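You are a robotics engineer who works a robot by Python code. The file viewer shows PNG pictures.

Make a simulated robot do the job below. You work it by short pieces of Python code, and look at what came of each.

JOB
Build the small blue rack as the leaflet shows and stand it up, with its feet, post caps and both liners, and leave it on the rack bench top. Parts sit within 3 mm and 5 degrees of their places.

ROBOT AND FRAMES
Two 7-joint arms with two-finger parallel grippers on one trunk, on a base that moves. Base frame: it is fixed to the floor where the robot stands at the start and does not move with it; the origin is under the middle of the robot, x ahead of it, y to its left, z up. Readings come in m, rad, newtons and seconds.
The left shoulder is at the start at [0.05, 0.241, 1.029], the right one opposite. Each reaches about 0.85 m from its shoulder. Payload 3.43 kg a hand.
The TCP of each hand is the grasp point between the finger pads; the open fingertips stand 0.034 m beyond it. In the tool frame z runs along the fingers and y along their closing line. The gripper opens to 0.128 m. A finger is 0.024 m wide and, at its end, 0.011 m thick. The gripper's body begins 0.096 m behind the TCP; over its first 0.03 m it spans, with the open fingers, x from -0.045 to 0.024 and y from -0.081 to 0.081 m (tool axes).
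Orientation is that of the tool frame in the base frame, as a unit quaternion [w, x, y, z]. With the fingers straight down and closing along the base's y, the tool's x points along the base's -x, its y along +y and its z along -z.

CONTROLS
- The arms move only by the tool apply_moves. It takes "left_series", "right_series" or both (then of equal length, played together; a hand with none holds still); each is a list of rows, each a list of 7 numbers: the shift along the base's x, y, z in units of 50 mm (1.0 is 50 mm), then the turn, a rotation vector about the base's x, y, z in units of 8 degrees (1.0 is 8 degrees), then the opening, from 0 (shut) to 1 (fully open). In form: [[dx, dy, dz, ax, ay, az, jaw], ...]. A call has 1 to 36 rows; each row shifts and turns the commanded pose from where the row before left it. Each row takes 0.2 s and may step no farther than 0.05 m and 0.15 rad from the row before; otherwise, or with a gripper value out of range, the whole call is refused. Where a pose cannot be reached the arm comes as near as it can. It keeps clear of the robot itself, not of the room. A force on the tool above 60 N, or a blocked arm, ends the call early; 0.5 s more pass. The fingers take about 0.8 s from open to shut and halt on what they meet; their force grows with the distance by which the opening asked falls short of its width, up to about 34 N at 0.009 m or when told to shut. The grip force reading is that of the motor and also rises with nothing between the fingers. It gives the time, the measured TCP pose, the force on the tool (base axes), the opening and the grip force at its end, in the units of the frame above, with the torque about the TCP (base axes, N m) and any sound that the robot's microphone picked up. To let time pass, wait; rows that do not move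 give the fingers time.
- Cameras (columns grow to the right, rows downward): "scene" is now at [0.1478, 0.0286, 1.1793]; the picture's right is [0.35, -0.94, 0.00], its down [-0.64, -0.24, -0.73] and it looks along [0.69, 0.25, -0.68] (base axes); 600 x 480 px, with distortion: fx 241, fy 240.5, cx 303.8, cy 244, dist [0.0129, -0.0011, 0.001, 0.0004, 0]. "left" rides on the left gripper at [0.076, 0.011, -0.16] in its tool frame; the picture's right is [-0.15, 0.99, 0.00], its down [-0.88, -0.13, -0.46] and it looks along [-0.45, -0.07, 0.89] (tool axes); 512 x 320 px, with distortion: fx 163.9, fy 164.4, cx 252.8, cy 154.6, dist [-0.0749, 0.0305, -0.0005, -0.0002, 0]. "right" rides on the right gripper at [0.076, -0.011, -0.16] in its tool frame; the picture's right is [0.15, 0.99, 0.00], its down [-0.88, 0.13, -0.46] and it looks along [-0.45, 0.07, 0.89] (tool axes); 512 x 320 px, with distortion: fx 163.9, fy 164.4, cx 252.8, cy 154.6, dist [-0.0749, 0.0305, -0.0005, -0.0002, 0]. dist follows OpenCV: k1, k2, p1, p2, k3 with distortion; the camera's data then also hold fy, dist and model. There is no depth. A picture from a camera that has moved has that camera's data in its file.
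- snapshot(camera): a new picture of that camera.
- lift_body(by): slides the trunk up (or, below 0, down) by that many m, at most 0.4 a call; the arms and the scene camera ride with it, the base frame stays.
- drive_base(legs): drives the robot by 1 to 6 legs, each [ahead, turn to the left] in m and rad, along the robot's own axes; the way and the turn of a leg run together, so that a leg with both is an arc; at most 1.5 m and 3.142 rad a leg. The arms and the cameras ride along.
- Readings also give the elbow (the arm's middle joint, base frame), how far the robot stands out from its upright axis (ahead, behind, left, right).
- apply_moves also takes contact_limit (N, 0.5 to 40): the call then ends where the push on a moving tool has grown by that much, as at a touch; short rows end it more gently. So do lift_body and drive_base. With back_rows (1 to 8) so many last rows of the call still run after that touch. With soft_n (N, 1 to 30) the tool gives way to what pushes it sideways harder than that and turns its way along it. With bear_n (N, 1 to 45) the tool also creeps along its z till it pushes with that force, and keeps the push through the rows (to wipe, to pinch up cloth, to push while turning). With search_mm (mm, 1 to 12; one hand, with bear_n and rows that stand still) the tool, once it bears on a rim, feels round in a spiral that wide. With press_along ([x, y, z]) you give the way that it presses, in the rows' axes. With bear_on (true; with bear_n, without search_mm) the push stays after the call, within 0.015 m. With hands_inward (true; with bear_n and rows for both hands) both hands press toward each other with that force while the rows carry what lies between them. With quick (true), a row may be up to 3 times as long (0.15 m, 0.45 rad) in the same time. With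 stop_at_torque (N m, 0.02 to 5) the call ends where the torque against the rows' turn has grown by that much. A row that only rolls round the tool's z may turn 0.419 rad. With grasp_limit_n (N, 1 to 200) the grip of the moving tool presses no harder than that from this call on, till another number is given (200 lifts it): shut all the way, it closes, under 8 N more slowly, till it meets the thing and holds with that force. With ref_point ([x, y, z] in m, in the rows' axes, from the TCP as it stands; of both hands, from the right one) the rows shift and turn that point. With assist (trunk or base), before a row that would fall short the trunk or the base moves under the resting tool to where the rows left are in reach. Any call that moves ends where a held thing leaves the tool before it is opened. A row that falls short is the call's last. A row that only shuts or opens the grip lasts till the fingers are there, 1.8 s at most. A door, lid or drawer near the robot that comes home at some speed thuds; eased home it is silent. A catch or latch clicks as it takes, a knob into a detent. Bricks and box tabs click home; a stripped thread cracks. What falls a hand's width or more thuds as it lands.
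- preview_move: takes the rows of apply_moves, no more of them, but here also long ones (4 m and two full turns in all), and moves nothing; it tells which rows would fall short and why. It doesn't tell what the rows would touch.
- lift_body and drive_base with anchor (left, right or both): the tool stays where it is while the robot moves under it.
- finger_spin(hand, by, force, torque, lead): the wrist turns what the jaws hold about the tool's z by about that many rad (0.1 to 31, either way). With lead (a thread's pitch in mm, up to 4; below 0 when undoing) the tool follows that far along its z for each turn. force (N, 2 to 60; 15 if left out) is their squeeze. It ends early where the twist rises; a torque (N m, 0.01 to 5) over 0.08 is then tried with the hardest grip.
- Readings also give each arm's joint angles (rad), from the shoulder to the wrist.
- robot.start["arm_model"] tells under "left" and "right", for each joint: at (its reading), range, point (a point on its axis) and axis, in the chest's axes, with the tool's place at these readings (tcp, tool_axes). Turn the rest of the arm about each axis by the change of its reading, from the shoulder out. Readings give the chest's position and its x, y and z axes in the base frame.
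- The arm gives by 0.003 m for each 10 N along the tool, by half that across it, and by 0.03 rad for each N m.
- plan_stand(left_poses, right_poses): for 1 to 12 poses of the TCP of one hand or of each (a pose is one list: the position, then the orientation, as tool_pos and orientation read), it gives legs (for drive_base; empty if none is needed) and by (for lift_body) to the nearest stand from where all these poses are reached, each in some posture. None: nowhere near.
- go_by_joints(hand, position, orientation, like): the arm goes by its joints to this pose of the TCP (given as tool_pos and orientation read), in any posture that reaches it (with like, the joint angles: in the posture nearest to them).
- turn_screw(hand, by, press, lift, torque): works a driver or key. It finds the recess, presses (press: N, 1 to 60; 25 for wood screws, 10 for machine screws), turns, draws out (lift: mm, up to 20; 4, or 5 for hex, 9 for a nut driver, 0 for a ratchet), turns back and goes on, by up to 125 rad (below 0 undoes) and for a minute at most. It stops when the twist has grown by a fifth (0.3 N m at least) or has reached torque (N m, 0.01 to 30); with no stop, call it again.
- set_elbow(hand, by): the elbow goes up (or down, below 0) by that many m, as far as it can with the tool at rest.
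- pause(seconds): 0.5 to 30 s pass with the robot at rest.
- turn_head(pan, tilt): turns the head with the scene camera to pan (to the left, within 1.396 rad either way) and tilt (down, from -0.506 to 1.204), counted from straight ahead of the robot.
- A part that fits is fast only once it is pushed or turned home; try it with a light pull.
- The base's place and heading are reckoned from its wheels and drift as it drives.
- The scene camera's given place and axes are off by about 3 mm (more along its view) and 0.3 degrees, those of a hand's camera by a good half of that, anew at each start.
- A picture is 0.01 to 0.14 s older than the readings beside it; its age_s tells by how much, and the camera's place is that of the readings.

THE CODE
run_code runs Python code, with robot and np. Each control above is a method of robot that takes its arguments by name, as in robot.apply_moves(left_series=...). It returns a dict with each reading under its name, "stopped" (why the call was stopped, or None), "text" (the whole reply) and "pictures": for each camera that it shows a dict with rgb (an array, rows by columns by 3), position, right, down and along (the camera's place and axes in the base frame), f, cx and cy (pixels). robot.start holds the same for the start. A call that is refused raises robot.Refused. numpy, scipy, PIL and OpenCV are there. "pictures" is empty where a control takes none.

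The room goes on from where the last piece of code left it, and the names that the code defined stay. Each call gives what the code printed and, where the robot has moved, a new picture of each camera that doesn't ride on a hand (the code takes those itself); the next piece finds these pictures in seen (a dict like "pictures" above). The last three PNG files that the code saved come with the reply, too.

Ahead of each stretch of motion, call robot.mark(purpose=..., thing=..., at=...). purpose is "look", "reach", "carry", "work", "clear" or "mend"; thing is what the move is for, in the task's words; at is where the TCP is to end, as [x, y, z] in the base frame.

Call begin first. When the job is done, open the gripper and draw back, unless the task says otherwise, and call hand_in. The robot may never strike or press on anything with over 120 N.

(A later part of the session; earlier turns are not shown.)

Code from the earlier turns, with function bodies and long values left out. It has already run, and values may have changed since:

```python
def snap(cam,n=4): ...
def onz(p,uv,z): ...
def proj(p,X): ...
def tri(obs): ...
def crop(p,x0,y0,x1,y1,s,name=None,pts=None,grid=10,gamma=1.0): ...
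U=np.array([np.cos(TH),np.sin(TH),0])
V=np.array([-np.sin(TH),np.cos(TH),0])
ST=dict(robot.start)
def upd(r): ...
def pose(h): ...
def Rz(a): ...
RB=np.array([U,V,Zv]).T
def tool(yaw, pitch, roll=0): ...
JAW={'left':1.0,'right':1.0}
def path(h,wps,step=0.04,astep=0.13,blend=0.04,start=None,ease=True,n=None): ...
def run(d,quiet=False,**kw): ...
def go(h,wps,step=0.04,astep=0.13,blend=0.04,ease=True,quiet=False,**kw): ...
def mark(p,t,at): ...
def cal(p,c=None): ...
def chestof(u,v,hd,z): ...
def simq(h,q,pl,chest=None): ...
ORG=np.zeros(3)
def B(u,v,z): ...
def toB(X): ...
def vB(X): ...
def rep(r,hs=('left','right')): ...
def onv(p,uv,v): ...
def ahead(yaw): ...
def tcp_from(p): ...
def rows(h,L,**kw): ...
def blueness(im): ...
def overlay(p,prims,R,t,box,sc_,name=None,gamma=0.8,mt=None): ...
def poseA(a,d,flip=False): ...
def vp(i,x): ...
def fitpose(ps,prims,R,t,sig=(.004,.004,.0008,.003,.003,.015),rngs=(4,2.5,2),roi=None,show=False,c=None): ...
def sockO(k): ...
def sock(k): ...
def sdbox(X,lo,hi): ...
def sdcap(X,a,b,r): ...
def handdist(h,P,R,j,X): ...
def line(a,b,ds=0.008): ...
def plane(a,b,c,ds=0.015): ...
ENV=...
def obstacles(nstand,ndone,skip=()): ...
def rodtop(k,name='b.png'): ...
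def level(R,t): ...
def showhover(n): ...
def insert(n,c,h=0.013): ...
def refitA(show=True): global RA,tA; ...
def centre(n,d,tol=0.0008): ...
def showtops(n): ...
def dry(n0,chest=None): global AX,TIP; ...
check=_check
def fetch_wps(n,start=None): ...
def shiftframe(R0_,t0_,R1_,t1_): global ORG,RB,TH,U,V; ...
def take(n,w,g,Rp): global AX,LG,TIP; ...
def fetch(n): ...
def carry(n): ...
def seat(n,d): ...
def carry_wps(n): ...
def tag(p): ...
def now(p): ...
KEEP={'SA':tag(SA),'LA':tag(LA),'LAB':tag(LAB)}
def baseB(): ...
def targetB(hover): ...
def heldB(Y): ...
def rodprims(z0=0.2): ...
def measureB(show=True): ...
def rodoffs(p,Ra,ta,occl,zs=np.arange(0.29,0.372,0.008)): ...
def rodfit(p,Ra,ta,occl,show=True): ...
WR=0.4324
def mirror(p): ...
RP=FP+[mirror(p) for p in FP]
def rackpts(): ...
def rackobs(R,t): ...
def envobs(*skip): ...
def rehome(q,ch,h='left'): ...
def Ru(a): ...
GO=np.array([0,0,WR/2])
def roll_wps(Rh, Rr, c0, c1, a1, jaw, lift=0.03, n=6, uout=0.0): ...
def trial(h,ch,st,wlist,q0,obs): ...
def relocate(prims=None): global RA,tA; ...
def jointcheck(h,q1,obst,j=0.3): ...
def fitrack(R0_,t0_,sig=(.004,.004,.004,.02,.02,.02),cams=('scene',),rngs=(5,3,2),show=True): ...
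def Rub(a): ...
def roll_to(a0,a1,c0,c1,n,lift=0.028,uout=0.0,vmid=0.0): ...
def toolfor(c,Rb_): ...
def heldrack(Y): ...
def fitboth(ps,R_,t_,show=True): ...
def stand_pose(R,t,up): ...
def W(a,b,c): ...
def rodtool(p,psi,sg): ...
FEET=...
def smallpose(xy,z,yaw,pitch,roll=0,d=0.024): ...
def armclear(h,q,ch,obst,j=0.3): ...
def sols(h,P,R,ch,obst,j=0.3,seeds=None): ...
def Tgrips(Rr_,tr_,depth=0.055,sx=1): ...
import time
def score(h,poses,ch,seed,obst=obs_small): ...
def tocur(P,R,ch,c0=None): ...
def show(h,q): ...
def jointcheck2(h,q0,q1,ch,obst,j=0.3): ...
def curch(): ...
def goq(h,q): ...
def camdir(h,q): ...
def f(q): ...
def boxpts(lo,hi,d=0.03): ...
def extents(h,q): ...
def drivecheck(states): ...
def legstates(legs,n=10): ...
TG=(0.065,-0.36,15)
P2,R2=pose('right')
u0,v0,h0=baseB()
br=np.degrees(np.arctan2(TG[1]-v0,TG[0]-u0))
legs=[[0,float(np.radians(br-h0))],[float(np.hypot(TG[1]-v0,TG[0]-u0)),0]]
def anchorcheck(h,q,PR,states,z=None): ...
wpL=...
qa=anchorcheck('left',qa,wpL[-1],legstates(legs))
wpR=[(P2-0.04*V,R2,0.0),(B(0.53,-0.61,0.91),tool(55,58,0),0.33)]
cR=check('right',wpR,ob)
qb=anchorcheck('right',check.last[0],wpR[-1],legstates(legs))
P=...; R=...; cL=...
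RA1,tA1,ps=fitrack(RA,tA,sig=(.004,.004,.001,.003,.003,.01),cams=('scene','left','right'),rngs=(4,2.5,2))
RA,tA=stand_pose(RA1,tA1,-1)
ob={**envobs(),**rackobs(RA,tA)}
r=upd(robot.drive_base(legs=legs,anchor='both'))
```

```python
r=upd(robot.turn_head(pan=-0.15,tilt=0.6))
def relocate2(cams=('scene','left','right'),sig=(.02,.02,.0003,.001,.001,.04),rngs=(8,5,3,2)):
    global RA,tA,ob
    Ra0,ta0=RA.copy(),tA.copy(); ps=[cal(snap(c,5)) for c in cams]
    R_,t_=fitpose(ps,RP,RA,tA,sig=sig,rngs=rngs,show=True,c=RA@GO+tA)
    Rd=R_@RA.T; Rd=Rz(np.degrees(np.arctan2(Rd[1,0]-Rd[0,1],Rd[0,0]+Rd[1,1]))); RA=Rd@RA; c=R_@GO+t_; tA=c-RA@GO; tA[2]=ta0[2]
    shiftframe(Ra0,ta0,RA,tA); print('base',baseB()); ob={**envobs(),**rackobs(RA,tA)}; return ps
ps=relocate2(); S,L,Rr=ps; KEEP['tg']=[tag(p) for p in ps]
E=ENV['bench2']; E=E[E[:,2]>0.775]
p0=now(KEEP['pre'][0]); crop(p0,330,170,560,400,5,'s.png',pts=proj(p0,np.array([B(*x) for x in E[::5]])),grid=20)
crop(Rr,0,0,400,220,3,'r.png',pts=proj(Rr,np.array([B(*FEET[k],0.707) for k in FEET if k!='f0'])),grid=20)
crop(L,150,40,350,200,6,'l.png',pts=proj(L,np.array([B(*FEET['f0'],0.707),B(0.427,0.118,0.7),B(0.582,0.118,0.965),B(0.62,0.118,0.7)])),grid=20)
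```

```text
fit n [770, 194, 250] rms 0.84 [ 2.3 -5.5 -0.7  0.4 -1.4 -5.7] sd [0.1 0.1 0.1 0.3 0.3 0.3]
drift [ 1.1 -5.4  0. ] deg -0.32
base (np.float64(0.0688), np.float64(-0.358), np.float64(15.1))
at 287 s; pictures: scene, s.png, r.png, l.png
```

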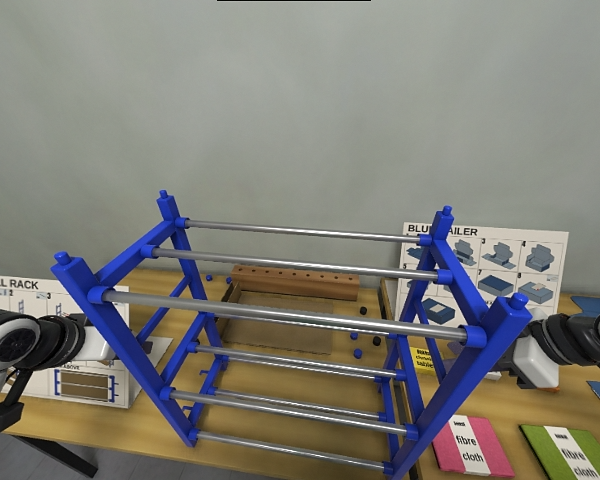

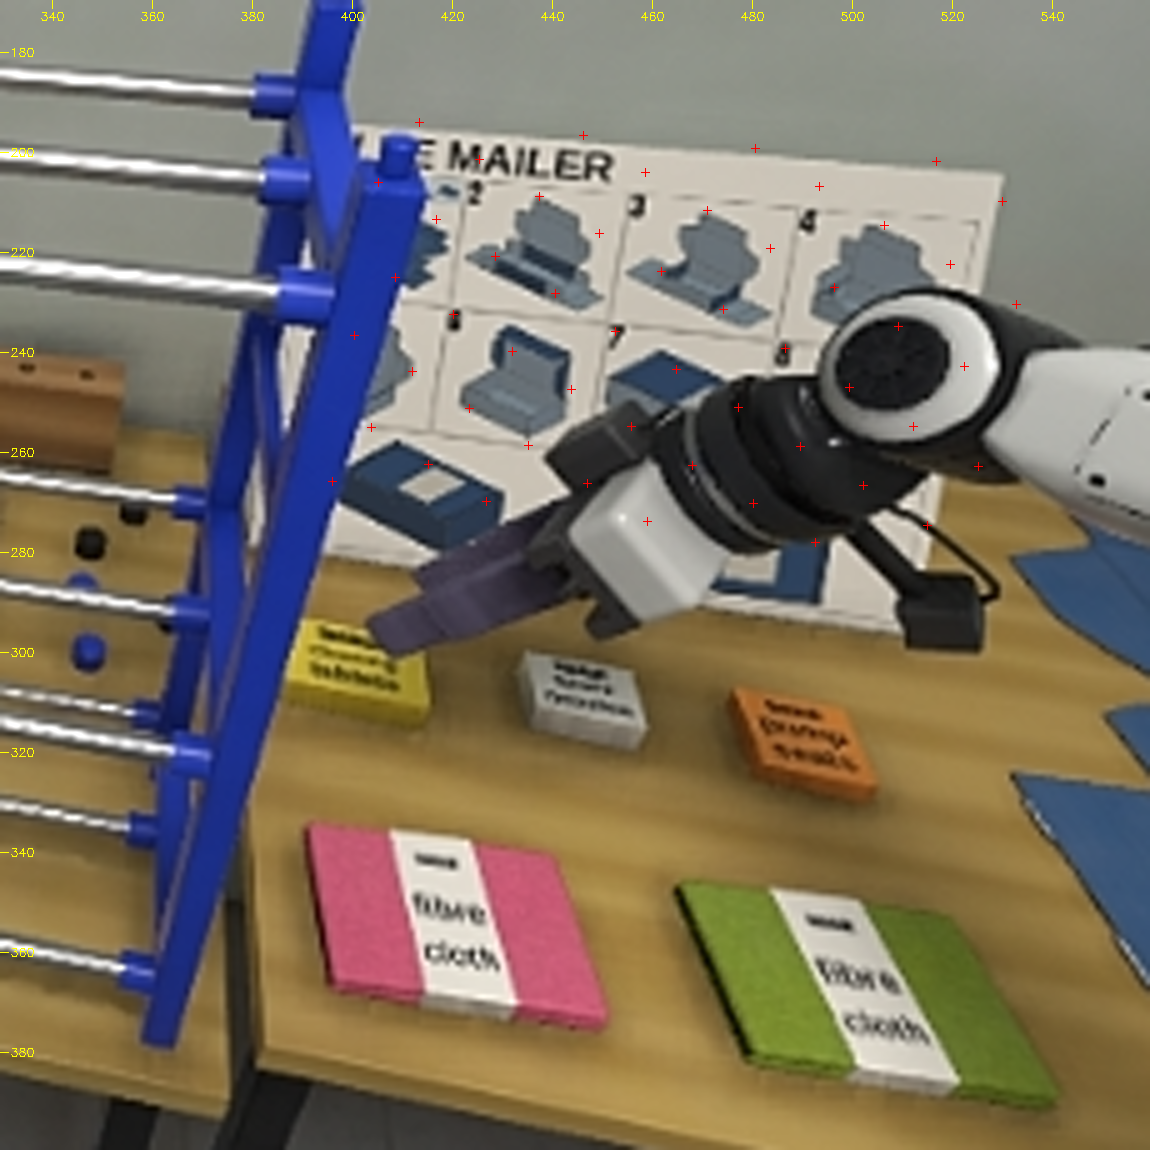

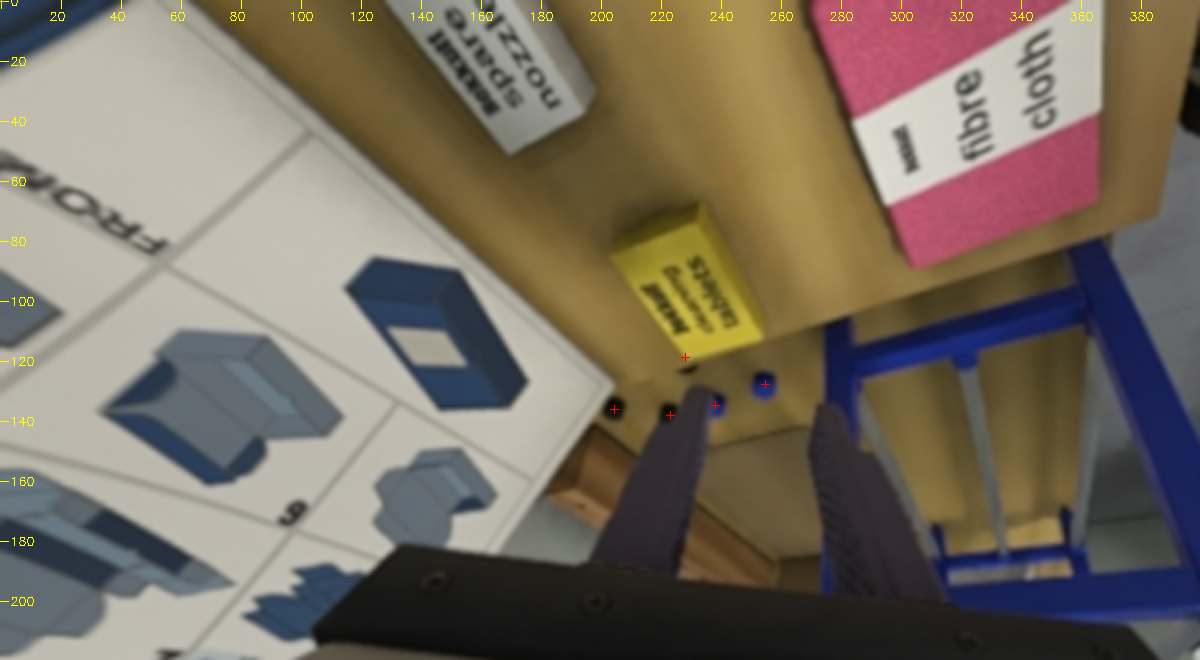

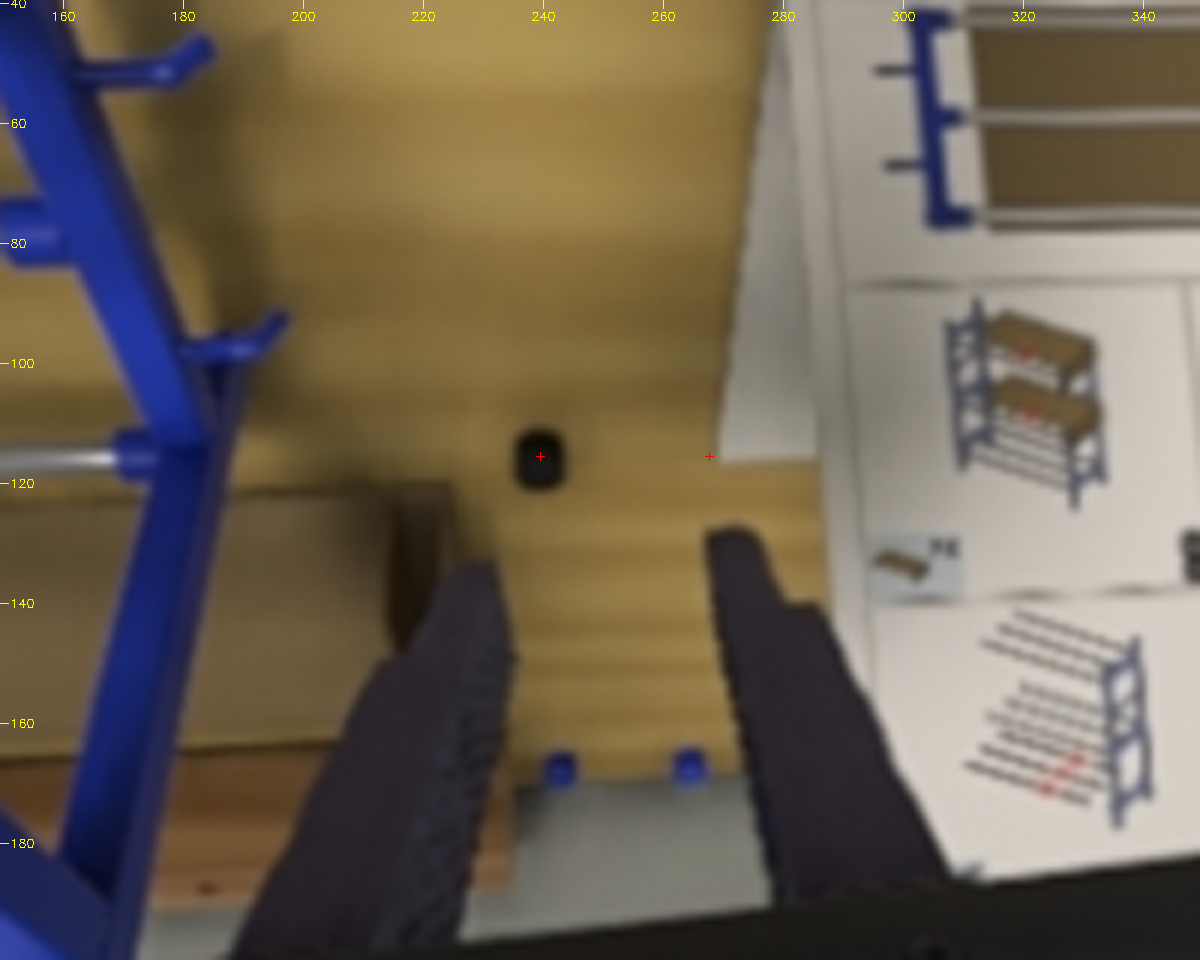

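```python
crop(S,380,200,470,400,5,'s.png',grid=10)
print('leaflet corner',[np.round(toB(onz(Rr,[[204,128]],z))[0],3) for z in(0.73,0.75,0.77)])
print('box',[np.round(toB(onz(Rr,[[203,85],[232,68],[254,113],[229,120]],z))[:,:2],3).tolist() for z in(0.76,0.78)])
print('edge',[np.round(toB(onz(Rr,[[385,71],[260,110]],z))[:,:2],3).tolist() for z in(0.73,0.75)])
Sa=now(KEEP['aisle']); crop(Sa,20,150,220,350,5,'a.png',grid=10)
```

```text
leaflet corner [array([ 0.746, -0.515,  0.73 ]), array([ 0.724, -0.532,  0.75 ]), array([ 0.703, -0.548,  0.77 ])]
box [[[0.634, -0.631], [0.569, -0.635], [0.583, -0.535], [0.642, -0.538]], [[0.619, -0.64], [0.56, -0.643], [0.572, -0.551], [0.627, -0.555]]]
edge [[[0.348, -0.508], [0.582, -0.512]], [[0.356, -0.525], [0.572, -0.529]]]
at 287 s; pictures: s.png, a.png
```

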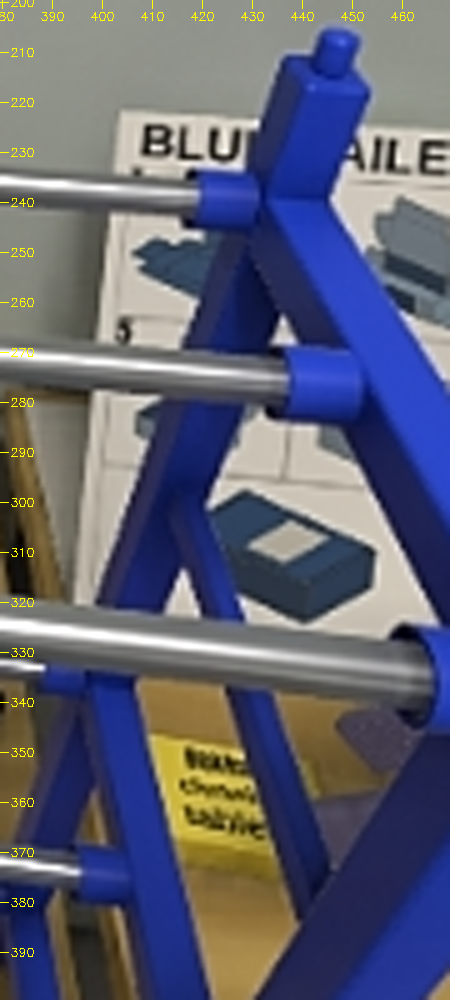

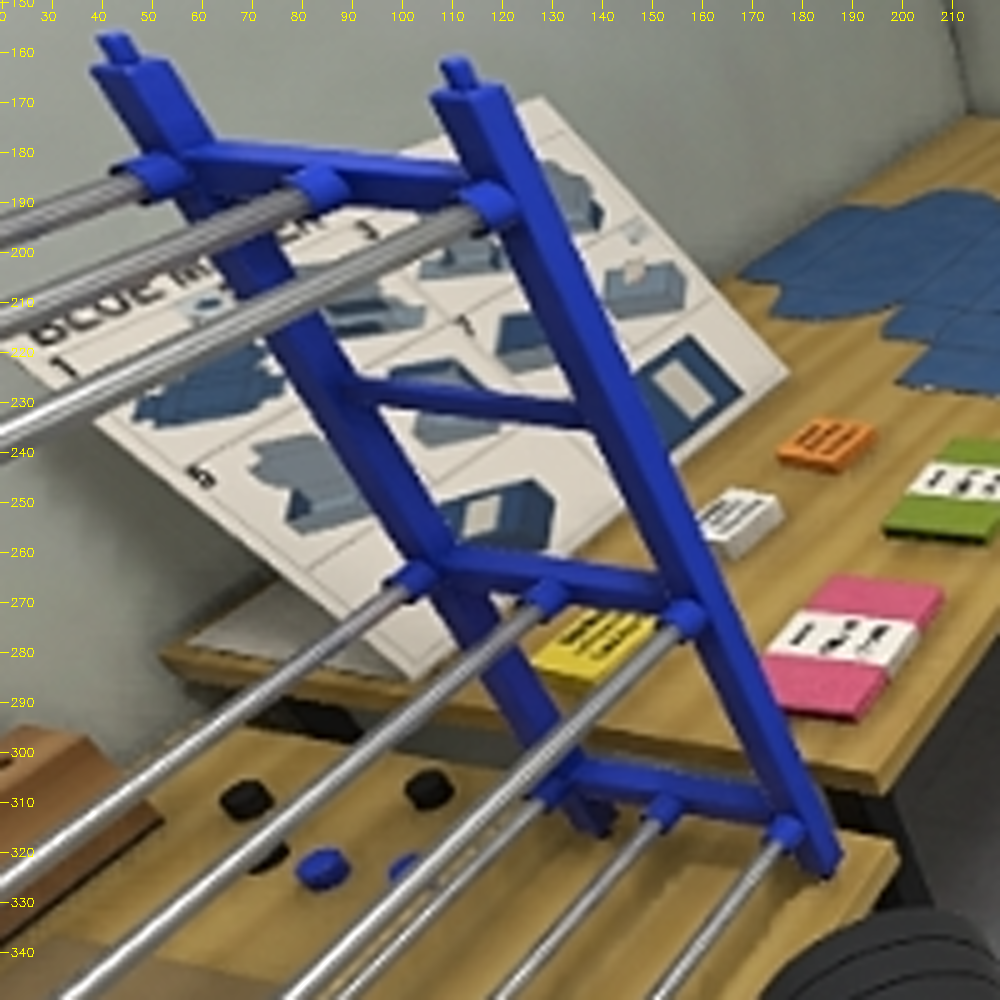

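```python
for nm,o in[('corner',[(Sa,(195,304.5)),(Rr,(385,71)),(p0,(382,380.5))]),('leaf BL',[(Sa,(103,285)),(Rr,(204,128))]),('box FL',[(Sa,(139,284)),(Rr,(254,113))]),('box RL',[(Sa,(126.5,282)),(Rr,(229,120))]),('leaf TR',[(Sa,(128,169)),(p0,(530,204))]),('leaf BR',[(Sa,(177.5,223.5)),(p0,(512,296))])]:
    X,e=tri([(p,np.array(uv,float)) for p,uv in o]); print(nm,np.round(toB(X),3),e)
print([np.round(toB(onz(S,[[403.5,222]],z))[0],3) for z in(1.02,1.04)])
```

```text
corner [ 0.36  -0.527  0.754] [array([ 3.9, -0.7]), array([-2.5,  1.6]), array([-2.2, -3.4])]
leaf BL [ 0.729 -0.53   0.753] [array([1.4, 0.8]), array([-1.1,  1.6])]
box FL [ 0.581 -0.544  0.777] [array([2.1, 0.7]), array([-1.9,  2.9])]
box RL [ 0.638 -0.546  0.773] [array([1.3, 0.6]), array([-1.1,  1.7])]
leaf TR [ 1.027 -1.072  0.962] [array([1.4, 1.1]), array([-0.2, -1.9])]
leaf BR [ 0.781 -1.009  0.717] [array([2.7, 0.8]), array([-2.1, -3.6])]
[array([ 0.865, -0.545,  1.02 ]), array([ 0.828, -0.533,  1.04 ])]
at 287 s; pictures: none, as the robot has not moved
```

```python
pts=[B(u,v,z) for u in np.arange(0.4,0.91,0.05) for v,z in[(-0.525,0.70),(-0.55,0.775)]]
crop(S,365,260,445,480,5,'s.png',grid=10,pts=proj(S,np.array(pts)))
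crop(p0,350,240,420,400,7,'a.png',grid=10,pts=proj(p0,np.array(pts)))
for z in(0.75,0.76,0.77,0.78): print(z,np.round(toB(onz(Rr,[[385,71],[260,110],[204,128]],z))[:,:2],3).tolist(),np.round(toB(onz(p0,[[382,381]],z))[:,:2],3).tolist())
```

```text
0.75 [[0.356, -0.525], [0.572, -0.529], [0.724, -0.532]] [[0.354, -0.533]]
0.76 [[0.36, -0.534], [0.568, -0.537], [0.714, -0.54]] [[0.349, -0.531]]
0.77 [[0.364, -0.542], [0.563, -0.545], [0.703, -0.548]] [[0.344, -0.529]]
0.78 [[0.368, -0.551], [0.559, -0.554], [0.693, -0.556]] [[0.339, -0.527]]
at 287 s; pictures: s.png, a.png
```

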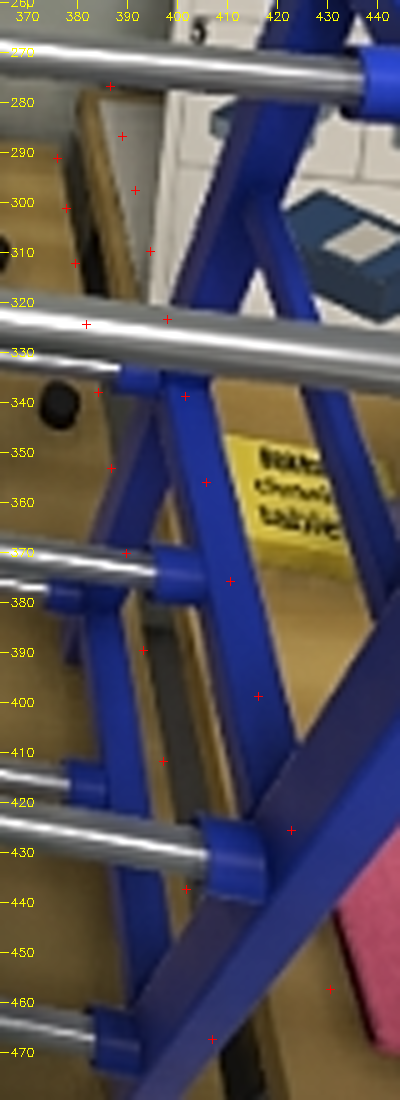

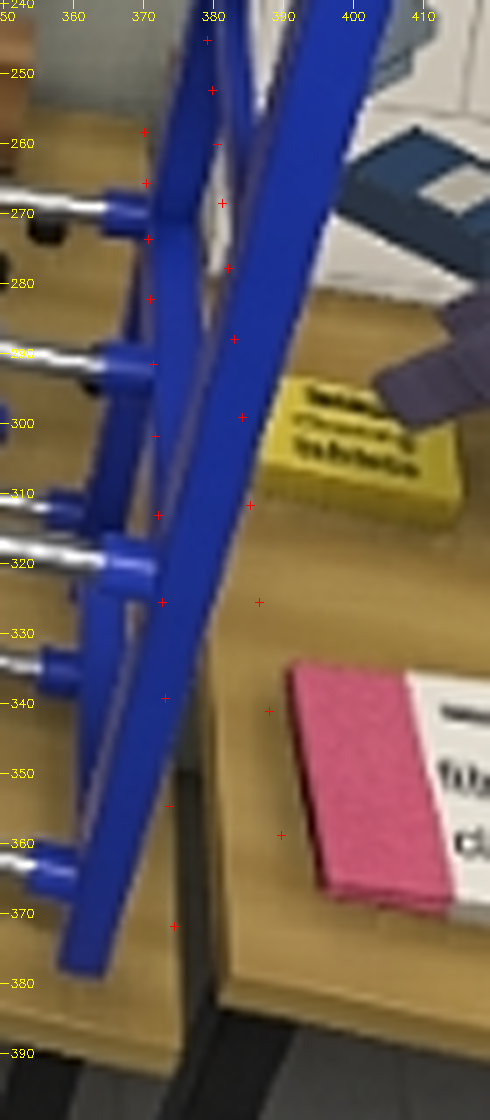

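```python
def planepts(p0,p1,v0,v1,d=0.012):
    n=int(np.hypot(*(np.array(p1)-p0))/d)+1; return np.array([[p0[0]+(p1[0]-p0[0])*s_,v,p0[1]+(p1[1]-p0[1])*s_] for s_ in np.linspace(0,1,n) for v in np.linspace(v0,v1,int(abs(v1-v0)/d/1.5)+2)])
ENV['bench2']=np.vstack([planepts((0.355,0.756),(0.91,0.756),-0.531,-0.9,0.015),boxpts([0.56,-0.645,0.756],[0.642,-0.543,0.779],0.015),boxpts([0.57,-0.80,0.756],[0.65,-0.69,0.779],0.02),boxpts([0.38,-0.72,0.756],[0.49,-0.56,0.77],0.02)])
ENV['leaf2']=planepts((0.718,0.756),(0.868,1.025),-0.535,-0.96)
ob={**envobs(),**rackobs(RA,tA)}
FOFF=np.array([0.0096,0.031])
def footpose(xy,zc,yaw,pitch,roll=0,clear=0.0025,h=0.003):
    """tool pose for a foot whose centre is at height zc: lowest finger corner 'clear' above the foot's underside"""
    R=tool(yaw,pitch,roll); cs=np.array([[x,0,0.034] for x in(-.012,.012)])@R.T; low=cs[np.argmin(cs[:,2])]
    return B(xy[0],xy[1],zc-0.007+clear)-h*(RB@ahead(yaw))*(1 if pitch<88 else 0)-low,R
obs2={k:ob[k] for k in('bench2','leaf2','stand','rackframes','rackrods')}
def handclear(h,P,R,j,obst):
    return min((round((v-rad)*1000),nm,k) for nm,(Xb,rad) in obst.items() for k,v in handdist(h,P,R,j,Xb@RB.T+ORG).items())
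ch=curch(); t0=time.time()
for k in('f1','f2','f3','c1','c2'):
    for pitch in(55,62,70):
        c=[(handclear('right',*footpose(FEET[k],0.707,y,pitch),0.3,obs2),y) for y in range(-30,131,10)]
        c=[x for x in c if x[0][0]>4]; out=[]
        for (cl,y) in c[::1]:
            s_=sols('right',*footpose(FEET[k],0.707,y,pitch),ch,obs2,seeds=[np.array([1.4,0.9,-1.7,1.2,1.6,-0.8,-0.3])])
            if s_: out.append((y,s_[0][2][0],s_[0][2][2][:2],s_[0][1]))
        print(k,pitch,[x for x in out if x[1]>4])
print(time.time()-t0)
```

```text
f1 55 []
f1 62 []
f1 70 []
f2 55 []
f2 62 [(30, 11, 'bo', 0.86)]
f2 70 [(30, 10, 'bo', 0.77), (70, 13, 'bo', 0.57), (80, 10, 'ca', 0.34)]
f3 55 []
f3 62 []
f3 70 []
c1 55 [(60, 15, 'bo', 0.9), (70, 5, 'bo', 0.99)]
c1 62 [(50, 5, 'wr', 0.8), (60, 19, 'bo', 0.84), (70, 7, 'bo', 0.94), (80, 5, 'bo', 0.94), (90, 11, 'bo', 0.78)]
c1 70 [(50, 14, 'fo', 0.77), (60, 21, 'bo', 0.8), (70, 20, 'bo', 0.86), (80, 22, 'bo', 0.91), (90, 32, 'bo', 0.82), (100, 11, 'ca', 0.68)]
c2 55 [(100, 6, 'bo', 0.85), (110, 13, 'ca', 0.8)]
c2 62 [(100, 6, 'bo', 0.96), (110, 10, 'bo', 0.93), (120, 6, 'ca', 0.78)]
c2 70 [(100, 6, 'bo', 0.89), (110, 10, 'bo', 0.92), (120, 11, 'bo', 0.91), (130, 8, 'ca', 0.83)]
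4.429145336151123
at 287 s; pictures: none, as the robot has not moved
```

```python
def near(obst,c,r=0.45): return {k:(X[np.linalg.norm(X-c,axis=1)<r],rad) for k,(X,rad) in obst.items() if (np.linalg.norm(X-c,axis=1)<r).any()}
obs3={k:ob[k] for k in('bench2','leaf2','stand','rackframes','rackrods','wall')}
def elbowclear(h,P,R,ch,obst,n=24):
    sh=toB(ch[0]+ch[1]@np.array([0.05,0.241 if h=='left' else -0.241,0])); w=toB(P-0.236*R[:,2]); d=np.linalg.norm(w-sh); L1,L2=0.311,0.301
    if d>0.598: return None
    a=(L1**2-L2**2+d*d)/(2*d); rr=np.sqrt(L1**2-a*a); ax=(w-sh)/d; e1=np.cross(ax,[0,0,1.]); e1/=np.linalg.norm(e1); e1*=(1 if h=='right' else -1); e2=np.array([0,0,1.])-ax*ax[2]; e2/=np.linalg.norm(e2); best=None
    for s_ in np.radians(np.arange(-60,91,15)):
        e=sh+a*ax+rr*(np.cos(s_)*e1+np.sin(s_)*e2); q6=np.arccos(np.clip((w-e)@vB(R[:,2])/L2,-1,1))
        if q6>1.93: continue
        c=min(min(sdcap(X,e,w,0.048).min(),sdcap(X,sh,e,0.06).min())-rad for X,rad in obst.values())
        if best is None or c>best[0]: best=(c,round(np.degrees(s_)),round(d,3),round(q6,2))
    return best
t0=time.time(); CAND={}
for k in('f1','f2','f3'):
    on=near(obs3,np.array([*FEET[k],0.85]),0.4); c=[]
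    for roll in(0,180):
        for pitch in(55,62,69,76,83,90):
            for y in range(-90,181,10):
                cl=handclear('right',*footpose(FEET[k],0.707,y,pitch,roll),0.24,on)
                if cl[0]>7: c.append((cl[0],roll,pitch,y))
    CAND[k]=c
    for hd,z in[(15,1.21),(15,1.08),(28,1.21),(28,1.08)]:
        ch_=chestof(0.069,-0.358,hd,z); o=[]
        for cl,roll,pitch,y in c:
            e=elbowclear('right',*footpose(FEET[k],0.707,y,pitch,roll),ch_,{x:ob[x] for x in('rackframes','leaf2')})
            if e: o.append((min(cl,round(e[0]*1000)),roll,pitch,y)+e[1:])
        o.sort(reverse=True); print(k,hd,z,len(c),[tuple(float(a) for a in x) for x in o[:4]])
print(time.time()-t0)
```

```text
f1 15 1.21 77 [(-5.0, 180.0, 55.0, 0.0, 15.0, 0.556, 0.64), (-14.0, 180.0, 62.0, -10.0, 15.0, 0.579, 0.76), (-22.0, 180.0, 55.0, -10.0, 15.0, 0.564, 0.75), (-22.0, 0.0, 55.0, -10.0, 15.0, 0.564, 0.75)]
f1 15 1.08 77 [(7.0, 180.0, 62.0, -10.0, 15.0, 0.533, 0.99), (7.0, 180.0, 55.0, 0.0, 15.0, 0.504, 0.86), (4.0, 180.0, 69.0, -20.0, 0.0, 0.565, 1.19), (-4.0, 180.0, 62.0, -20.0, 15.0, 0.543, 1.07)]
f1 28 1.21 77 [(9.0, 180.0, 62.0, -10.0, 15.0, 0.533, 0.81), (9.0, 180.0, 55.0, 0.0, 30.0, 0.512, 0.61), (8.0, 180.0, 69.0, -20.0, 15.0, 0.559, 0.9), (2.0, 180.0, 62.0, -20.0, 15.0, 0.542, 0.9)]
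f1 28 1.08 77 [(17.0, 180.0, 69.0, -30.0, 15.0, 0.523, 1.18), (16.0, 180.0, 62.0, -20.0, 15.0, 0.492, 1.11), (14.0, 180.0, 69.0, -40.0, 15.0, 0.534, 1.24), (14.0, 0.0, 69.0, -40.0, 15.0, 0.534, 1.24)]
f2 15 1.21 206 [(11.0, 180.0, 62.0, 30.0, 15.0, 0.54, 0.54), (11.0, 0.0, 69.0, 70.0, 0.0, 0.596, 0.93), (11.0, 0.0, 62.0, 30.0, 15.0, 0.54, 0.54), (10.0, 180.0, 69.0, 30.0, 15.0, 0.56, 0.68)]
f2 15 1.08 206 [(28.0, 0.0, 76.0, 70.0, 0.0, 0.567, 1.2), (24.0, 180.0, 76.0, 90.0, 0.0, 0.585, 1.28), (18.0, 180.0, 76.0, 80.0, 0.0, 0.575, 1.24), (17.0, 180.0, 76.0, 100.0, 0.0, 0.594, 1.34)]
f2 28 1.21 206 [(28.0, 0.0, 76.0, 70.0, 0.0, 0.56, 0.97), (24.0, 180.0, 76.0, 90.0, -15.0, 0.577, 1.15), (20.0, 180.0, 83.0, 70.0, 0.0, 0.572, 1.08), (20.0, 0.0, 83.0, 70.0, 0.0, 0.572, 1.08)]
f2 28 1.08 206 [(36.0, 180.0, 83.0, 80.0, 0.0, 0.535, 1.3), (35.0, 180.0, 83.0, 90.0, 0.0, 0.539, 1.32), (33.0, 180.0, 83.0, 100.0, 0.0, 0.543, 1.34), (33.0, 0.0, 90.0, 70.0, 0.0, 0.537, 1.4)]
f3 15 1.21 42 [(20.0, 180.0, 90.0, 110.0, 15.0, 0.56, 1.07), (20.0, 0.0, 90.0, -70.0, 15.0, 0.56, 1.07), (16.0, 180.0, 90.0, 100.0, 15.0, 0.562, 1.07), (16.0, 0.0, 90.0, -80.0, 15.0, 0.562, 1.07)]
f3 15 1.08 42 [(20.0, 180.0, 90.0, 110.0, 15.0, 0.519, 1.25), (20.0, 0.0, 90.0, -70.0, 15.0, 0.519, 1.25), (16.0, 180.0, 90.0, 100.0, 15.0, 0.521, 1.26), (16.0, 180.0, 83.0, -90.0, 0.0, 0.525, 1.48)]
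f3 28 1.21 42 [(20.0, 180.0, 90.0, 110.0, 15.0, 0.515, 1.03), (20.0, 0.0, 90.0, -70.0, 15.0, 0.515, 1.03), (16.0, 180.0, 90.0, 100.0, 15.0, 0.516, 1.03), (16.0, 180.0, 83.0, -90.0, 15.0, 0.52, 1.13)]
f3 28 1.08 42 [(22.0, 180.0, 76.0, -90.0, 15.0, 0.482, 1.42), (20.0, 180.0, 90.0, 110.0, 15.0, 0.469, 1.23), (20.0, 0.0, 90.0, -70.0, 15.0, 0.469, 1.23), (17.0, 180.0, 76.0, -80.0, 15.0, 0.472, 1.4)]
5.9833762645721436
at 287 s; pictures: none, as the robot has not moved
```

```python
t0=time.time(); k='f1'; on=near(obs3,np.array([*FEET[k],0.85]),0.4); c=[]
for roll in(0,180):
    for pitch in(50,55,60,65,70,75):
        for y in range(-60,21,5):
            cl=handclear('right',*footpose(FEET[k],0.707,y,pitch,roll),0.24,on)
            if cl[0]>10: c.append((cl[0],roll,pitch,y,cl[1],cl[2]))
print(sorted(c,reverse=True)[:6])
for u,v,hd,z in[(0.069,-0.358,22,1.05),(0.069,-0.358,30,1.05),(0.069,-0.358,38,1.05),(0.069,-0.358,30,1.13),(0.069,-0.358,38,1.13),(0.069,-0.358,38,1.21),(0.075,-0.43,30,1.1),(0.075,-0.43,30,1.21),(0.075,-0.43,40,1.21)]:
    ch_=chestof(u,v,hd,z); o=[]
    for cl,roll,pitch,y,_,_ in c:
        e=elbowclear('right',*footpose(FEET[k],0.707,y,pitch,roll),ch_,{x:ob[x] for x in('rackframes','leaf2')})
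        if e: o.append((min(cl,round(e[0]*1000)),roll,pitch,y)+e[1:])
    o.sort(reverse=True); print(u,v,hd,z,[tuple(float(a) for a in x) for x in o[:2]],[tuple(float(a) for a in x) for x in o if x[1]==0][:1])
print(time.time()-t0)
```

```text
[(24, 180, 55, -15, 'stand', 'fing'), (23, 180, 50, -20, 'stand', 'fing'), (23, 0, 50, -20, 'stand', 'fing'), (22, 180, 55, -20, 'stand', 'fing'), (22, 180, 50, -25, 'stand', 'fing'), (22, 0, 55, -20, 'stand', 'fing')]
0.069 -0.358 22 1.05 [(17.0, 180.0, 70.0, -30.0, 0.0, 0.543, 1.33), (15.0, 180.0, 65.0, -20.0, 0.0, 0.517, 1.27)] [(9.0, 0.0, 70.0, -40.0, 0.0, 0.554, 1.38)]
0.069 -0.358 30 1.05 [(18.0, 180.0, 65.0, -25.0, 15.0, 0.492, 1.19), (18.0, 180.0, 65.0, -35.0, 15.0, 0.505, 1.27)] [(18.0, 0.0, 65.0, -35.0, 15.0, 0.505, 1.27)]
0.069 -0.358 38 1.05 [(19.0, 180.0, 60.0, -15.0, 0.0, 0.438, 1.27), (18.0, 180.0, 60.0, -20.0, 0.0, 0.443, 1.32)] [(15.0, 0.0, 60.0, -25.0, 0.0, 0.449, 1.36)]
0.069 -0.358 30 1.13 [(18.0, 180.0, 65.0, -25.0, 15.0, 0.514, 1.07), (17.0, 180.0, 70.0, -30.0, 0.0, 0.532, 1.22)] [(14.0, 0.0, 70.0, -40.0, 0.0, 0.542, 1.27)]
0.069 -0.358 38 1.13 [(15.0, 180.0, 65.0, -20.0, -15.0, 0.482, 1.29), (15.0, 180.0, 60.0, -15.0, 0.0, 0.464, 1.13)] [(13.0, 0.0, 60.0, -20.0, 0.0, 0.469, 1.18)]
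0.069 -0.358 38 1.21 [(11.0, 180.0, 60.0, -10.0, 0.0, 0.498, 0.93), (11.0, 180.0, 55.0, 0.0, 15.0, 0.483, 0.73)] [(5.0, 0.0, 55.0, -10.0, 15.0, 0.489, 0.86)]
0.075 -0.43 30 1.1 [(20.0, 180.0, 60.0, -20.0, 15.0, 0.502, 1.14), (19.0, 180.0, 60.0, -15.0, 15.0, 0.495, 1.1)] [(19.0, 0.0, 60.0, -25.0, 15.0, 0.51, 1.19)]
0.075 -0.43 30 1.21 [(17.0, 180.0, 70.0, -30.0, 15.0, 0.577, 1.0), (16.0, 180.0, 65.0, -25.0, 15.0, 0.562, 0.97)] [(11.0, 0.0, 60.0, -20.0, 15.0, 0.547, 0.96)]
0.075 -0.43 40 1.21 [(20.0, 180.0, 60.0, -20.0, 30.0, 0.513, 0.88), (20.0, 180.0, 55.0, -10.0, 30.0, 0.494, 0.84)] [(19.0, 0.0, 60.0, -25.0, 15.0, 0.52, 1.04)]
3.833645820617676
at 287 s; pictures: none, as the robot has not moved
```

```python
def blob(p,X0,kind,r=0.0105,show=None):
    uv=proj(p,X0)[0]; rp=r*p['f']/((X0-p['position'])@np.array(p['along'])); m=int(rp*2.2+4); x0,y0=int(uv[0])-m,int(uv[1])-m
    im=p['rgb'][max(y0,0):y0+2*m+1,max(x0,0):x0+2*m+1].astype(float); x0=max(x0,0); y0=max(y0,0)
    f=im[...,0]+0.3*im[...,1] if kind=='f' else im[...,0]-0.6*im[...,2]
    yy,xx=np.mgrid[:f.shape[0],:f.shape[1]]; c=uv-[x0,y0]
    for it in range(4):
        d=np.hypot(xx-c[0],yy-c[1]); lo=np.median(f[d<max(1.2,rp*0.6)]); hi=np.percentile(f[(d>rp*1.3+1)&(d<rp*1.3+3)],50)
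        w=np.clip(((hi-f)/(hi-lo)-0.25)/0.5,0,1)*(d<rp*1.3+1.5); c=np.array([(w*xx).sum(),(w*yy).sum()])/w.sum()
    return c+[x0,y0],w.sum()
for k in FEET:
    o=[]
    for p in (S,L,Rr,now(KEEP['pre'][1]),now(KEEP['pre'][0])):
        X0=B(*FEET[k],0.707); uv=proj(p,X0)[0]
        if 10<uv[0]<p['rgb'].shape[1]-10 and 10<uv[1]<p['rgb'].shape[0]-10:
            c,a=blob(p,X0,k[0]); o.append((p['cam'],np.round(toB(onz(p,[c],0.707))[0,:2],4).tolist()))
    print(k,FEET[k],o)
for yaw in(5,10,15):
    Pf,Rf0=footpose(FEET['f0'],0.707,yaw,60); wp=[(Pf+[0,0,0.035]-0.02*U,Rf0,0.28),(Pf,Rf0,0.28)]; print(yaw,toB(Pf)); check('left',wp,{k:v for k,v in ob.items() if k!='bench'})
```

```text
f0 (0.6096, 0.044) [('scene', [0.6222, 0.0528]), ('left', [0.6115, 0.0437]), ('right', [0.623, 0.1164]), ('left', [0.6115, 0.0442]), ('scene', [0.6094, 0.0437])]
code125:9: RuntimeWarning: divide by zero encountered in divide
  w=np.clip(((hi-f)/(hi-lo)-0.25)/0.5,0,1)*(d<rp*1.3+1.5); c=np.array([(w*xx).sum(),(w*yy).sum()])/w.sum()
code125:9: RuntimeWarning: invalid value encountered in divide
  w=np.clip(((hi-f)/(hi-lo)-0.25)/0.5,0,1)*(d<rp*1.3+1.5); c=np.array([(w*xx).sum(),(w*yy).sum()])/w.sum()
numpy/_core/fromnumeric.py:3860: RuntimeWarning: Mean of empty slice.
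  return _methods._mean(a, axis=axis, dtype=dtype,
numpy/_core/_methods.py:144: RuntimeWarning: invalid value encountered in scalar divide
  ret = ret.dtype.type(ret / rcount)
Traceback (most recent call last):
  File "code125", line 16, in <module>
    c,a=blob(p,X0,k[0]); o.append((p['cam'],np.round(toB(onz(p,[c],0.707))[0,:2],4).tolist()))
        ~~~~^^^^^^^^^^^
  File "code125", line 8, in blob
    d=np.hypot(xx-c[0],yy-c[1]); lo=np.median(f[d<max(1.2,rp*0.6)]); hi=np.percentile(f[(d>rp*1.3+1)&(d<rp*1.3+3)],50)
                                                                        ~~~~~~~~~~~~~^^^^^^^^^^^^^^^^^^^^^^^^^^^^^^^^^
IndexError: index -1 is out of bounds for axis 0 with size 0
at 287 s; pictures: none, as the robot has not moved
```

```python
FEET['f0']=(0.611,0.044)
nob=lambda:{k:v for k,v in ob.items() if k!='bench'}
for yaw in(5,10,15):
    Pf,Rf0=footpose(FEET['f0'],0.707,yaw,60); wp=[(Pf+[0,0,0.035]-0.02*U,Rf0,0.28),(Pf,Rf0,0.28)]; print(yaw,toB(Pf)); check('left',wp,nob())
print(toB(onz(L,[[269.5,116.5]],0.7)), toB(onv(L,[[286,116],[288,140]],0.123)))
```

```text
5 [0.6014 0.0432 0.7379]
rows 8 err 0.0000 q [ 0.49  0.26 -0.32  1.2   0.37 -1.09  0.01] dq 0.15 {'leaflet': ('body', -6, 5), 'tabs': ('fing', 10, 7), 'rackrods': ('body', 47, 3), 'rackframes': ('body', 17, 3)}
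10 [0.6015 0.0423 0.7379]
rows 8 err 0.0000 q [ 0.48  0.24 -0.32  1.21  0.29 -1.1   0.12] dq 0.15 {'leaflet': ('body', -4, 5), 'tabs': ('fing', 7, 7), 'rackrods': ('body', 42, 3), 'rackframes': ('body', 11, 7)}
15 [0.6017 0.0415 0.7379]
rows 8 err 0.0000 q [ 0.48  0.22 -0.33  1.22  0.22 -1.11  0.24] dq 0.15 {'leaflet': ('body', 1, 5), 'tabs': ('fing', 5, 7), 'rackrods': ('wrist', 36, 7), 'rackframes': ('body', 4, 7)}
[[0.6237 0.123  0.7   ]] [[0.5075 0.123  0.8207]
 [0.5265 0.123  0.8565]]
at 287 s; pictures: none, as the robot has not moved
```

```python
ENV['leaflet']=ENV['leaflet']+[0,0.004,0]; ob={**envobs(),**rackobs(RA,tA)}
Pf,Rf0=footpose(FEET['f0'],0.707,10,60); Ph=Pf+[0,0,0.022]-0.004*V
wp=[(B(0.50,0.039,0.87),Rf0,0.28),(B(0.57,0.035,0.795),Rf0,0.28),(Ph,Rf0,0.28)]
c,e=check('left',wp,nob(),step=0.025)
if c>2 and e<0.002:
    mark('reach','black foot',Pf); r=go('left',wp,step=0.025)
    L=cal(snap('left',4)); uv,a=blob(L,B(*FEET['f0'],0.707),'f'); print(toB(onz(L,[uv],0.707)))
    crop(L,170,60,340,190,7,'l.png',pts=[uv])
```

```text
rows 11 err 0.0000 q [ 0.49  0.25 -0.33  1.28  0.3  -1.17  0.15] dq 0.11 {'leaflet': ('body', 9, 8), 'tabs': ('fing', 7, 10), 'rackrods': ('body', 30, 5), 'rackframes': ('body', 1, 5)}
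at 287 s; pictures: none, as the robot has not moved
```

```python
Ph=Pf+[0,0,0.02]-0.002*V
wp=[(B(0.50,0.045,0.87),Rf0,0.28),(B(0.57,0.0405,0.795),Rf0,0.28),(Ph,Rf0,0.28)]
c,e=check('left',wp,nob(),step=0.025)
if c>4 and e<0.002:
    mark('reach','black foot',Pf); r=go('left',wp,step=0.025)
    L=cal(snap('left',4)); uv,a=blob(L,B(*FEET['f0'],0.707),'f'); print(toB(onz(L,[uv],0.707)))
    crop(L,170,60,340,190,7,'l.png',pts=[uv])
```

```text
rows 11 err 0.0000 q [ 0.49  0.25 -0.32  1.28  0.3  -1.16  0.14] dq 0.10 {'leaflet': ('body', 5, 8), 'tabs': ('fing', 7, 10), 'rackrods': ('body', 36, 5), 'rackframes': ('body', 7, 5)}
left B [0.6018 0.0397 0.7582] F [-0.4  0.5 -0.7] T [-0.01 -0.03 -0.03] w 0.0357 g 0.1 elb [ 0.18 -0.    0.95] q [ 0.49  0.25 -0.32  1.28  0.3  -1.16  0.14]
t 289.2 chest z 1.2051 ['stops so far: 1']
[[0.5892 0.0335 0.707 ]]
at 289 s; pictures: scene, l.png
```

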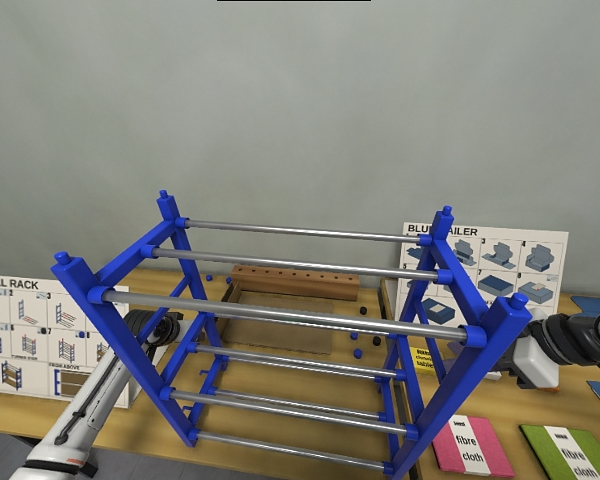

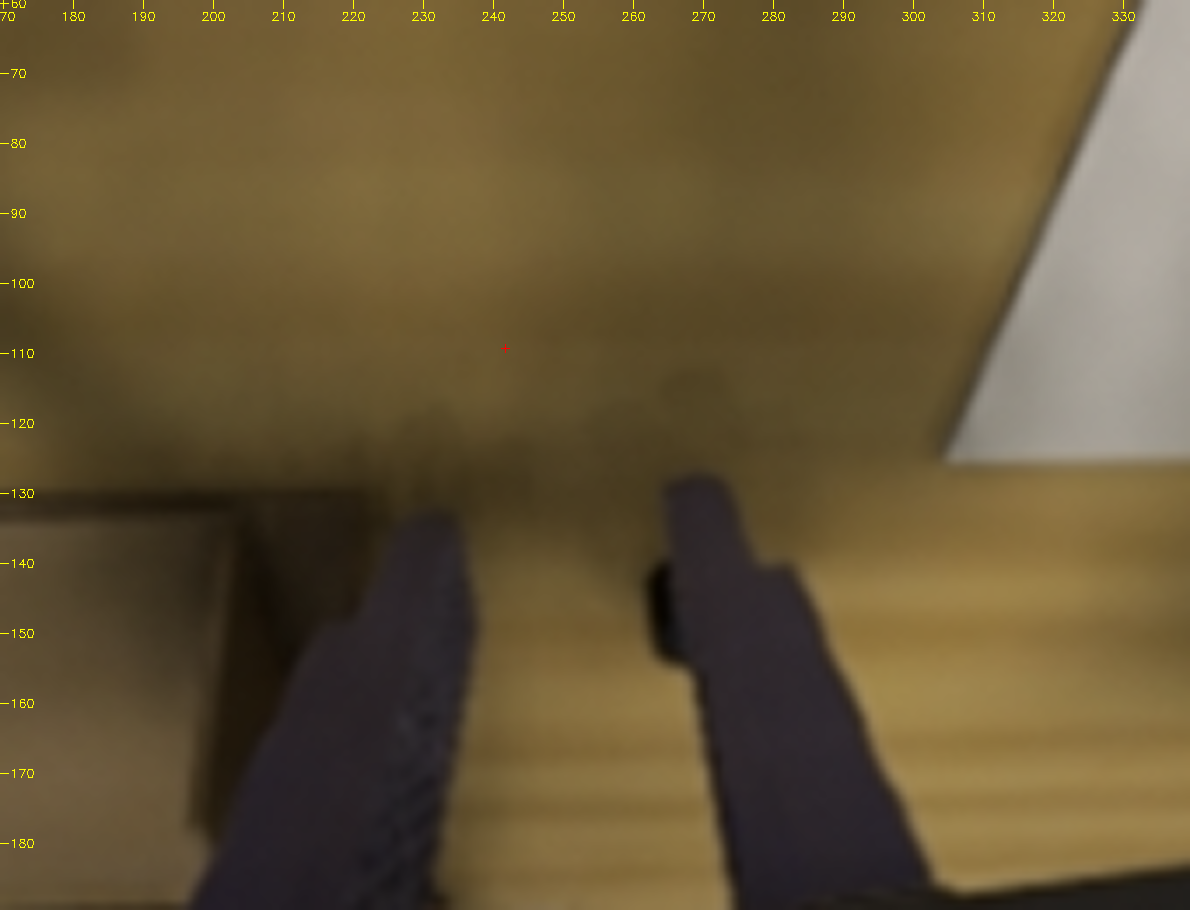

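```python
print(toB(L['position']), toB(onz(L,[[269,147]],0.707)), proj(L,B(*FEET['f0'],0.707)), toB(onz(L,[[304.5,125.5],[221.5,129.5]],0.70)))
print(r['text'][-600:])
S=cal(snap('scene',4)); crop(S,140,250,260,400,7,'s.png',pts=proj(S,np.array([B(*FEET['f0'],0.707),onz(L,[[269,147]],0.707)[0]])),gamma=0.7)
crop(L,0,0,512,220,2.4,'l.png',grid=50,gamma=0.7)
print([np.round(toB(x[0]),3).tolist() for x in path('left',wp,step=0.025,start=tcp_from(now(KEEP['tg'][1])) if False else (B(0.467,0.056,0.917),Rf0))])
```

```text
[0.456  0.0288 0.8579] [[0.6679 0.0769 0.707 ]] [[249.8593 122.1198]] [[0.6266 0.1247 0.7   ]
 [0.6317 0.005  0.7   ]]
 0.163]
right_ft_force: [-0.1, 0.4, 0.1]
right_ft_torque: [0.0, 0.0, -0.01]
right_gripper_width: 0.0418
right_finger_force: 0.0
right_joint angles: [1.705, 1.758, -2.03, 2.152, 1.566, -0.778, -0.367]
right_elbow: [0.4895, -0.7867, 1.1868]
left joints allow a turn about the tool's z of: [4.363, -2.793]
trunk travel left (down, up): [-0.376, 0.025]
robot x, y, heading: [0.186, -0.3303, 0.558]
stands out: [0.649, 0.28, 0.375, 0.61]
chest position: [0.1853, -0.3303, 1.2051]
chest axes: [[0.845, 0.5348, 0.0], [-0.5348, 0.845, 0.0], [-0.0001, 0.0, 1.0]]
head pan, tilt: [-0.15, 0.602]
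stops so far: 1
[[0.473, 0.054, 0.909], [0.483, 0.051, 0.895], [0.496, 0.047, 0.877], [0.51, 0.045, 0.861], [0.524, 0.043, 0.844], [0.539, 0.042, 0.828], [0.554, 0.042, 0.812], [0.569, 0.041, 0.796], [0.584, 0.04, 0.779], [0.595, 0.04, 0.766], [0.602, 0.04, 0.758]]
at 289 s; pictures: s.png, l.png
```

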